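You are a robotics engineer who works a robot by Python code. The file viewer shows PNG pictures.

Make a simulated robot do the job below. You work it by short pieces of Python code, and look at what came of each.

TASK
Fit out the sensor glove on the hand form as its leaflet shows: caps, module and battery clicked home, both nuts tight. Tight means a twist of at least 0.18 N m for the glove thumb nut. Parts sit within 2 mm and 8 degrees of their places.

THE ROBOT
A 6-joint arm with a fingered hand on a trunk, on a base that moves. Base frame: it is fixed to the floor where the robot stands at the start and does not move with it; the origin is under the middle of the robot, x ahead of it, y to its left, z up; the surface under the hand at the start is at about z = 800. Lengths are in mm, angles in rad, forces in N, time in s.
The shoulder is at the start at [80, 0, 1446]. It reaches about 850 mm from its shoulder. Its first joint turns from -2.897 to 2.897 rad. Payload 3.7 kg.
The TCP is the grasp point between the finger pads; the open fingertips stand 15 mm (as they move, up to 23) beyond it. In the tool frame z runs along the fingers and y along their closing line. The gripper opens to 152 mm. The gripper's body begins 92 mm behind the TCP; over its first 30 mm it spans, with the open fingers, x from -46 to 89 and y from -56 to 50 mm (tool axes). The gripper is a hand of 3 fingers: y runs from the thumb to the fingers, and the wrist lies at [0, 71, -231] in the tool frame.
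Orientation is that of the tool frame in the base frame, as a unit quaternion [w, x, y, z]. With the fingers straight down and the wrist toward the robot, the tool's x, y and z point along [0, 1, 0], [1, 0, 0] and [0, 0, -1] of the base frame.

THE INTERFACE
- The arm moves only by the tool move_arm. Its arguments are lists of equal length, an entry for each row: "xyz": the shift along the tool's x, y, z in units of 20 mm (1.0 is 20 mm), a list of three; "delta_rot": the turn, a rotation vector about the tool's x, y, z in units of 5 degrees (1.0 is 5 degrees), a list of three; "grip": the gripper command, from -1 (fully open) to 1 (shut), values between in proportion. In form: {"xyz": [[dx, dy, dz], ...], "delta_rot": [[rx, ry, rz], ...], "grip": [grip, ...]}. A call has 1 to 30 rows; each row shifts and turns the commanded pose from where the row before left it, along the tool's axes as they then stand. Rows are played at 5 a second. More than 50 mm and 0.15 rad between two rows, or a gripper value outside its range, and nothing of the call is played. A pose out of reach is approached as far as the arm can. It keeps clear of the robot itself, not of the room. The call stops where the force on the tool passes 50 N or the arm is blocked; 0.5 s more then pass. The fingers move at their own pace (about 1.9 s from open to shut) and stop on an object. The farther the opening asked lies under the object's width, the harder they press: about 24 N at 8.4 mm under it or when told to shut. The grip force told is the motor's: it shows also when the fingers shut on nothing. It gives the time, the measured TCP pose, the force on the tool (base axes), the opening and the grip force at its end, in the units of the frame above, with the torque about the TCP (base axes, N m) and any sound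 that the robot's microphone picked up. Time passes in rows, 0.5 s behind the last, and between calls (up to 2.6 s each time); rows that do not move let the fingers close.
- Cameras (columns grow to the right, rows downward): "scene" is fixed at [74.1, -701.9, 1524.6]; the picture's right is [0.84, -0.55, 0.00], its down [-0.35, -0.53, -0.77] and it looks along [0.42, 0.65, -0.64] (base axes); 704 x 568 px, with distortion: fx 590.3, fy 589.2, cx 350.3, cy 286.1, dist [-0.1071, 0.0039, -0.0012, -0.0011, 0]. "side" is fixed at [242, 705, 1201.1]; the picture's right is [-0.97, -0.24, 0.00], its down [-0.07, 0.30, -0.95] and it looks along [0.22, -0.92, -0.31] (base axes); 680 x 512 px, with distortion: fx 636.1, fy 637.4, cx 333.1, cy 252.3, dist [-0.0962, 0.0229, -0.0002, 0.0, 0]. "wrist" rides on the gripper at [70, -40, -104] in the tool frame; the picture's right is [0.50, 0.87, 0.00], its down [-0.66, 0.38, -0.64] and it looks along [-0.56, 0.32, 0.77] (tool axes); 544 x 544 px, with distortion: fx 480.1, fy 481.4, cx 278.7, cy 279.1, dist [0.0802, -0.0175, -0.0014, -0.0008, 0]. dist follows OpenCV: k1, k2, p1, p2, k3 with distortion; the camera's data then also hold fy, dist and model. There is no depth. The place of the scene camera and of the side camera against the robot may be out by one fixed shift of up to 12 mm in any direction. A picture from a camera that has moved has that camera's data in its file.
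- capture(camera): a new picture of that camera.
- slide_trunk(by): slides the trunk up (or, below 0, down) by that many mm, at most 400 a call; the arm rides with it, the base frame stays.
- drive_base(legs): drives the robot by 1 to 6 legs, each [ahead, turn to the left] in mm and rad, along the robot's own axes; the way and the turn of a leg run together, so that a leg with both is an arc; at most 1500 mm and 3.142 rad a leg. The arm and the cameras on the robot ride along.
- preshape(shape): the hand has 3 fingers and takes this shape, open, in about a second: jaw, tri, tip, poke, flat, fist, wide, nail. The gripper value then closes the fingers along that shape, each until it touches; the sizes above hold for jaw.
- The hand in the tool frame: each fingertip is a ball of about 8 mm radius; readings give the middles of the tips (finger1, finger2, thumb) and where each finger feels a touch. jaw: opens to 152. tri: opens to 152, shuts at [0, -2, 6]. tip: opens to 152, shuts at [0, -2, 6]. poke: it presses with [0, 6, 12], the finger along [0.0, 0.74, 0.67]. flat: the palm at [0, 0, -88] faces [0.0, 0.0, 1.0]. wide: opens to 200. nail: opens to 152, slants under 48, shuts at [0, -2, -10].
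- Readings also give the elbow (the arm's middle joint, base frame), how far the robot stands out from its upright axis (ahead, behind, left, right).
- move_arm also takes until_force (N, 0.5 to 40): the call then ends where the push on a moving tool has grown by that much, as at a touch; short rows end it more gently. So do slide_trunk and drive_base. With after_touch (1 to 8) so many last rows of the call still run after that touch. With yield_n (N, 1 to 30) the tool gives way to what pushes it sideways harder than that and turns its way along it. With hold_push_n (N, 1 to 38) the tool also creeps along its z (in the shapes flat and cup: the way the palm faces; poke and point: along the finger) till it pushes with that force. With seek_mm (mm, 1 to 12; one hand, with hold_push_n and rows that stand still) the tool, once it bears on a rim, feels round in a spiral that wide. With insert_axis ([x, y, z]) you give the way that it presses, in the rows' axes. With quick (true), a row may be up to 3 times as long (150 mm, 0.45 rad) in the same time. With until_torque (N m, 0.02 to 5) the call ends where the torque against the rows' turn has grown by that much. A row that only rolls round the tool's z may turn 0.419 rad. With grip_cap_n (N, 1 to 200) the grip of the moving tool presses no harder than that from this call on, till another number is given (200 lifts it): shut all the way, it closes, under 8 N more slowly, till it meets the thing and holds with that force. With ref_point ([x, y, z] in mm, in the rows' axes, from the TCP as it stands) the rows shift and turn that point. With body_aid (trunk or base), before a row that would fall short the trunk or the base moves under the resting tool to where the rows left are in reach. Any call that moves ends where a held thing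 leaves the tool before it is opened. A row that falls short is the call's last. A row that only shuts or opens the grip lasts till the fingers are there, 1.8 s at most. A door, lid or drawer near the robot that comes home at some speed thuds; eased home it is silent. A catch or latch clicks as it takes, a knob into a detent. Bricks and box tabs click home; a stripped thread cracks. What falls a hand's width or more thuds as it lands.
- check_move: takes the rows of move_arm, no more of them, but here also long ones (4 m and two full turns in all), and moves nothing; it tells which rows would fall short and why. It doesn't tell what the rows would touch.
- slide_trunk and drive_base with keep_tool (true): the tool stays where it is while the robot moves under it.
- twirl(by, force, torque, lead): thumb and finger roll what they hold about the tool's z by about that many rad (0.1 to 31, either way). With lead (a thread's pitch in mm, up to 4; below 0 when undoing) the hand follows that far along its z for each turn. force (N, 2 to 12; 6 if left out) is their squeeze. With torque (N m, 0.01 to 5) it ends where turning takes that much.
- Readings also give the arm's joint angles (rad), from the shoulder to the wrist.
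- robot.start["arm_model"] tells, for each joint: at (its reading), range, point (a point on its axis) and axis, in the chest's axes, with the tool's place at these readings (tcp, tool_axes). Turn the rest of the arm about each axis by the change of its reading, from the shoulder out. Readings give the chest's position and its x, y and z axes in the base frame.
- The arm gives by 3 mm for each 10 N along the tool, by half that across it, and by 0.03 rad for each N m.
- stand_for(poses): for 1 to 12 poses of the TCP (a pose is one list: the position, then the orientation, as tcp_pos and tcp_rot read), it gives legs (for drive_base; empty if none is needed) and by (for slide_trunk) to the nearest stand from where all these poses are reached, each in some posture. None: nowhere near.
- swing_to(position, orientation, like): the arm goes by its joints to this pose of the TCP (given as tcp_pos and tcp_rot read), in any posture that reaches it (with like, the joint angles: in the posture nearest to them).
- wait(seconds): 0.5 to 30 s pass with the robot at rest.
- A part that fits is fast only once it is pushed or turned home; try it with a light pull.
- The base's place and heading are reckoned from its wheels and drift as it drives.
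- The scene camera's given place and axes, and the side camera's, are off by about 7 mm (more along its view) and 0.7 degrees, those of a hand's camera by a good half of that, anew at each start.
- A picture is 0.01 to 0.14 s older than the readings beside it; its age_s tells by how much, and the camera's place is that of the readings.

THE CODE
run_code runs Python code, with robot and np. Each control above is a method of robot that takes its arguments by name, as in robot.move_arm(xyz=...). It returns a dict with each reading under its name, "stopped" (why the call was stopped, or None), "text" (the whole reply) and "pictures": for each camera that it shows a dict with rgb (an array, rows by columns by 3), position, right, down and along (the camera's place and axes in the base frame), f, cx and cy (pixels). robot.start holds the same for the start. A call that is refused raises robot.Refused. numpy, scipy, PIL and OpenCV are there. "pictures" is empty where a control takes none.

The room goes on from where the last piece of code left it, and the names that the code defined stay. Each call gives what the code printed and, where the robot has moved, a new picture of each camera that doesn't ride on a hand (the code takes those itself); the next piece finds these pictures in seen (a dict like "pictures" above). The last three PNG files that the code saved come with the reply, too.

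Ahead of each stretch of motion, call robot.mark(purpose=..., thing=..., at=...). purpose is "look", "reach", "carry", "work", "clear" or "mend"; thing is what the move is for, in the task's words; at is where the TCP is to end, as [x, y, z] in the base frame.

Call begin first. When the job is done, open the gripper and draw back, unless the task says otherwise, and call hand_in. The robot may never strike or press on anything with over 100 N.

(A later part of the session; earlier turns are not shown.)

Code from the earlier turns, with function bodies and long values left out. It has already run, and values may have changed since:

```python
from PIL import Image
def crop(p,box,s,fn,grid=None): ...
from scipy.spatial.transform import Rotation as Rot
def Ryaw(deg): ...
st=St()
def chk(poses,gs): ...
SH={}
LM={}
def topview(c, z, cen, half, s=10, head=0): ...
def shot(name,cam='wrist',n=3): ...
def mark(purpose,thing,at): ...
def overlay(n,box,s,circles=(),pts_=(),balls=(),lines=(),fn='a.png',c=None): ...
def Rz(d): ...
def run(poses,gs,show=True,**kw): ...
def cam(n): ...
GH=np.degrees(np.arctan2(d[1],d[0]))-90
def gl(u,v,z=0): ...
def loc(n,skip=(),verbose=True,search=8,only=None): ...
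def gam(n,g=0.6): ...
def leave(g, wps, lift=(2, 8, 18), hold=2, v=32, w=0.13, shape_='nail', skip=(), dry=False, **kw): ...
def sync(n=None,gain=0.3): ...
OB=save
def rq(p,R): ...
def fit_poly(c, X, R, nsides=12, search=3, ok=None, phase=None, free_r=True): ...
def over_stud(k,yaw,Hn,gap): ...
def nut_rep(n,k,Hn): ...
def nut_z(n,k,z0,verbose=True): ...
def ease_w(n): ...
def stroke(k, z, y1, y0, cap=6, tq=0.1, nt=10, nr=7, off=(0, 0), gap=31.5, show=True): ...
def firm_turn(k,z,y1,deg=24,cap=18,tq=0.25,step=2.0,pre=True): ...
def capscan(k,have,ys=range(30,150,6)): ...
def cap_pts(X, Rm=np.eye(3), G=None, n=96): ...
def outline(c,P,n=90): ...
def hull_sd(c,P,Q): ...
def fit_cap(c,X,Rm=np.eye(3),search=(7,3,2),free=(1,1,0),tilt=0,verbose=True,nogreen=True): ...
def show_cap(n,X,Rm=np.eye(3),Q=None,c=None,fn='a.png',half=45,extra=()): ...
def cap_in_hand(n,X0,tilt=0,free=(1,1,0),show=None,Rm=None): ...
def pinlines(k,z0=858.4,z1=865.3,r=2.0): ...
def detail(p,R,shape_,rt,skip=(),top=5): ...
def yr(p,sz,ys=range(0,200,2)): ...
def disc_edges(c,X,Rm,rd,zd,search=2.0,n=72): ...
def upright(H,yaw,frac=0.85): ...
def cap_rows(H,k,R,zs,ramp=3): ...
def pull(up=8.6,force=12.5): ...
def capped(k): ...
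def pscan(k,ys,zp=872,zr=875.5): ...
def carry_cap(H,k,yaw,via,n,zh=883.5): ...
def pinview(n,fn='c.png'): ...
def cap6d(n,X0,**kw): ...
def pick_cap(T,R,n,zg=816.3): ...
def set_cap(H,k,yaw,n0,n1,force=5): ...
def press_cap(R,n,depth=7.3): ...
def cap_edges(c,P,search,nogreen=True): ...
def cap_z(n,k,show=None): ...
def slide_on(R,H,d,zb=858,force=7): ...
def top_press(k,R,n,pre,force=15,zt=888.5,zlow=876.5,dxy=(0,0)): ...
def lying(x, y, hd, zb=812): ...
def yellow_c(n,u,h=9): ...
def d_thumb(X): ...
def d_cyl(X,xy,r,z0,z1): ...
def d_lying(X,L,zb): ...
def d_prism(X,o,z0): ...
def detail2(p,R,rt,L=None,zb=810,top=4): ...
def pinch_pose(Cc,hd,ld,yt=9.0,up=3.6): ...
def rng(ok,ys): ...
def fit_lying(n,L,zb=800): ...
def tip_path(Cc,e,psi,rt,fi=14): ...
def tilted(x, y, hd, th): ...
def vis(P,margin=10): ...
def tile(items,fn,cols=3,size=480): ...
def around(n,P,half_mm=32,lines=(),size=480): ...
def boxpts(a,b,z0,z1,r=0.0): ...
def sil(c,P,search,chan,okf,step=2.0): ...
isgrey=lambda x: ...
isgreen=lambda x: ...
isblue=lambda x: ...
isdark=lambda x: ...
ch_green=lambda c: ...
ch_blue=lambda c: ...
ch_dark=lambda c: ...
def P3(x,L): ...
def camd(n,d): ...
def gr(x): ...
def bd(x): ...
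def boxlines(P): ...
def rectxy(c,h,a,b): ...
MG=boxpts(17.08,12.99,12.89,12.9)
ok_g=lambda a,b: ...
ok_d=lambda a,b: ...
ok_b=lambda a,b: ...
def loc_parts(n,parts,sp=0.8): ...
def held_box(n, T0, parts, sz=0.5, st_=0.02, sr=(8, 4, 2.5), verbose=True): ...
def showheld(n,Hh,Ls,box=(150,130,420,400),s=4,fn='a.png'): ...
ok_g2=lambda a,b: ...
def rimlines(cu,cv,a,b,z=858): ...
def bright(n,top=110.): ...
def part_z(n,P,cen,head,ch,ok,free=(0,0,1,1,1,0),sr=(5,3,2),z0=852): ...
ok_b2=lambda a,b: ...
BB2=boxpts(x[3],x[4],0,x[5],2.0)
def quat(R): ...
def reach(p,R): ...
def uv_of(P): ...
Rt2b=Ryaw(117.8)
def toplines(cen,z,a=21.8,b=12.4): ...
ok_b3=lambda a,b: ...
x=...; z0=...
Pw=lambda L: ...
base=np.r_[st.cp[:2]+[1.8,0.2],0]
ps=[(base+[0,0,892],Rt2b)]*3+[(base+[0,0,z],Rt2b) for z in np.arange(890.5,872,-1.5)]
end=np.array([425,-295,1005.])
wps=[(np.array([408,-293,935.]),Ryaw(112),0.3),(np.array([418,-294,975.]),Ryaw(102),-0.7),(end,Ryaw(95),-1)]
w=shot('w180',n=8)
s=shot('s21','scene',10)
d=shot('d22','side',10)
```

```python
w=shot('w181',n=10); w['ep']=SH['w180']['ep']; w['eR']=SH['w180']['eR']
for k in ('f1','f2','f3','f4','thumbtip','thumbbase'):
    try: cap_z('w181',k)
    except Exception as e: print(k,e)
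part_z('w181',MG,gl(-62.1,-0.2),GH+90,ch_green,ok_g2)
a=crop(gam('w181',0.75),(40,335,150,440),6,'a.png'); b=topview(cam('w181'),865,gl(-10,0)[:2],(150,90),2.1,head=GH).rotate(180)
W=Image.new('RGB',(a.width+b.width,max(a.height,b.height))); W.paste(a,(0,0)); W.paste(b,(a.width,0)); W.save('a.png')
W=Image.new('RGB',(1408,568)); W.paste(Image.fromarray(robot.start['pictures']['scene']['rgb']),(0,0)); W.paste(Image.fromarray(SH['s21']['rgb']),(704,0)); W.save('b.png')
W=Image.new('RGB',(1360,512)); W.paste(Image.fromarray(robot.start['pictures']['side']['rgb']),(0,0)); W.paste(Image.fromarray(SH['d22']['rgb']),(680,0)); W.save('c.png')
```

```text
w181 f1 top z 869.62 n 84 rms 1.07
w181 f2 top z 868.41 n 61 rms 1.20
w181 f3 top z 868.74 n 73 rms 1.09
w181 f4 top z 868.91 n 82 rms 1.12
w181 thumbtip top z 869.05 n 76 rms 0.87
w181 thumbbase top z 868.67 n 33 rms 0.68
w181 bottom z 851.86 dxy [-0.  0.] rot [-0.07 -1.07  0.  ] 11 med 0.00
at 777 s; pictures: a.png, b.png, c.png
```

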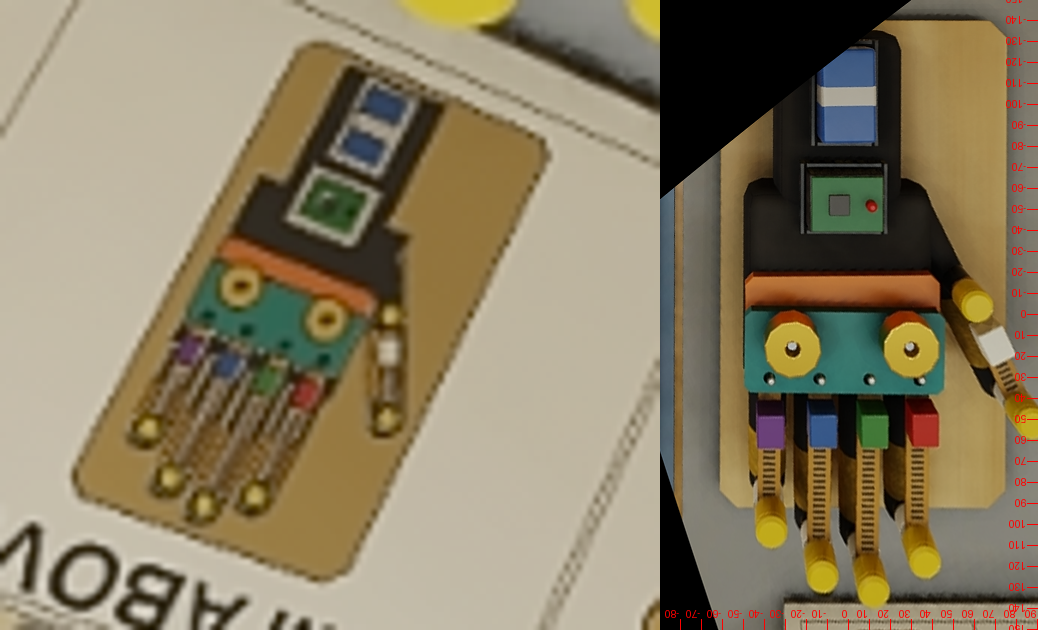

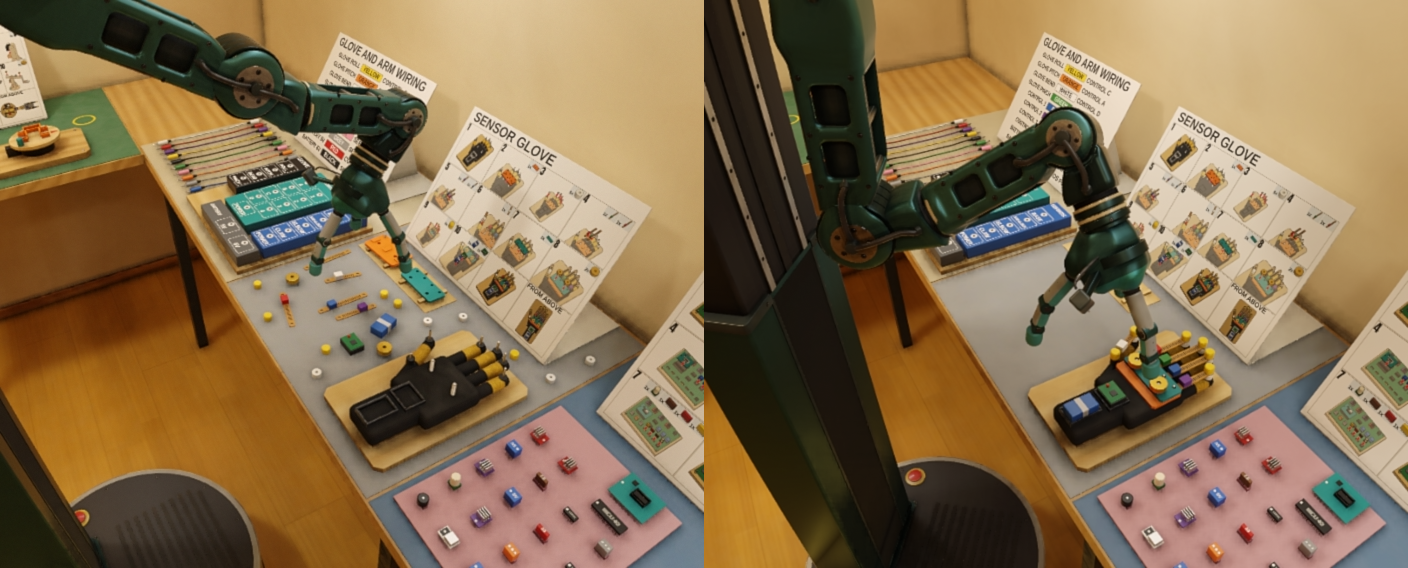

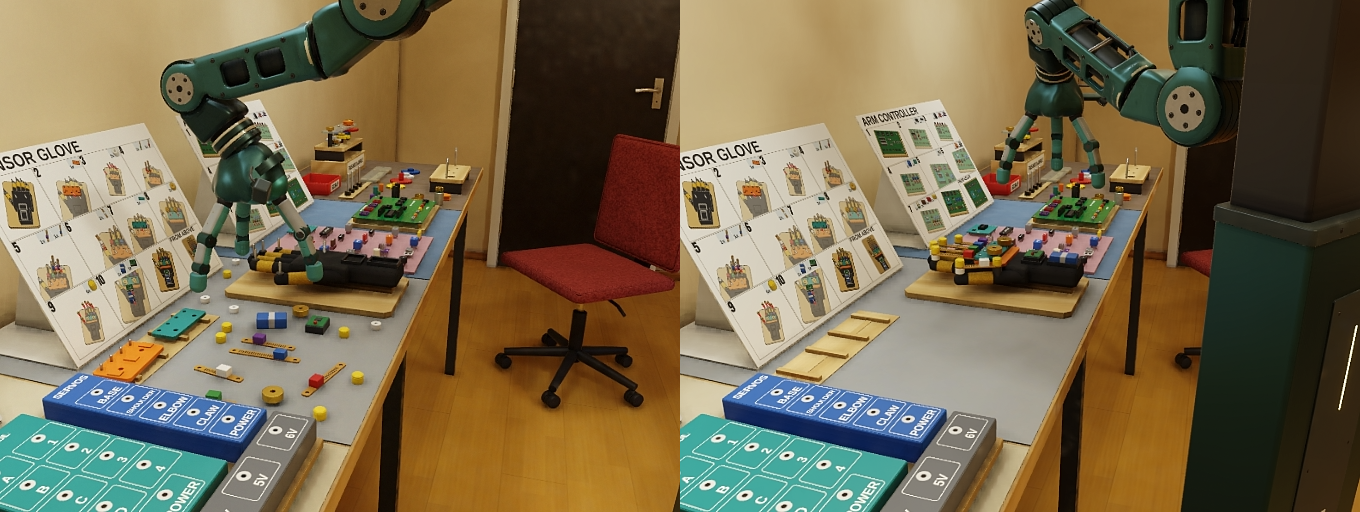

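```python
for n in ('w169b','w171'):
    for k in ('f1','f2','f3','thumbtip','thumbbase'):
        try: cap_z(n,k)
        except Exception as e: print(k,e)
for k in ('studA','studB'): nut_z('w181',k,876.6)
ims=[]
for n in ('w181','w169b'):
    for k in ('f1','f2','f3','f4' if n=='w181' else 'thumbtip','thumbbase'):
        c=cam(n); X=np.r_[LM[k][:2],870.5]; P=cap_pts(X)
        ims.append(around(n,X-[0,0,5],13,lines=[P[:96],P[96:192],P[192:]],size=280))
tile(ims,'a.png',5,280)
```

```text
w169b f1 top z 869.70 n 80 rms 1.13
w169b f2 top z 868.24 n 25 rms 0.85
w169b f3 top z 869.56 n 74 rms 1.08
w169b thumbtip top z 869.67 n 84 rms 0.99
w169b thumbbase top z 870.28 n 34 rms 1.26
w171 f1 top z 869.93 n 83 rms 1.06
w171 f2 top z 870.41 n 31 rms 1.17
w171 f3 top z 869.33 n 76 rms 1.15
w171 thumbtip top z 869.91 n 82 rms 0.85
w171 thumbbase top z 870.24 n 34 rms 0.74
w181 nut top z 875.09 side off [ 0.16 -0.36] R 12.87 phase deg 11.3 sup 0.98
w181 nut top z 875.06 side off [ 0.06 -0.6 ] R 12.86 phase deg 20.5 sup 1.00
at 777 s; pictures: a.png
```

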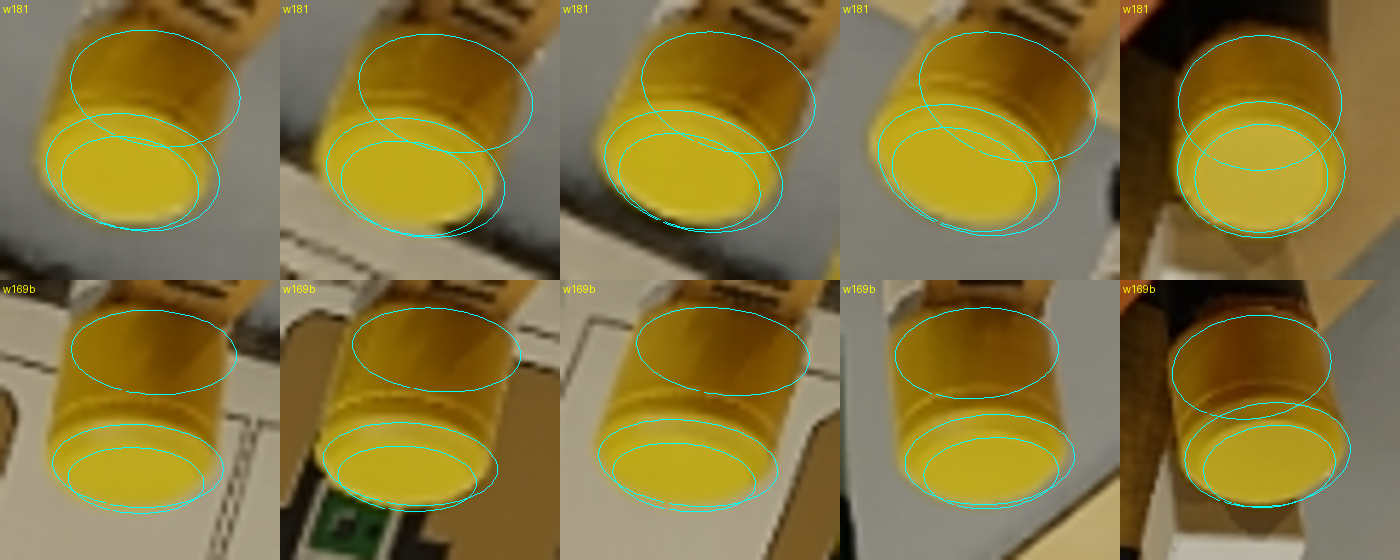

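Request:
hand_in()

```text
Handed in.
```

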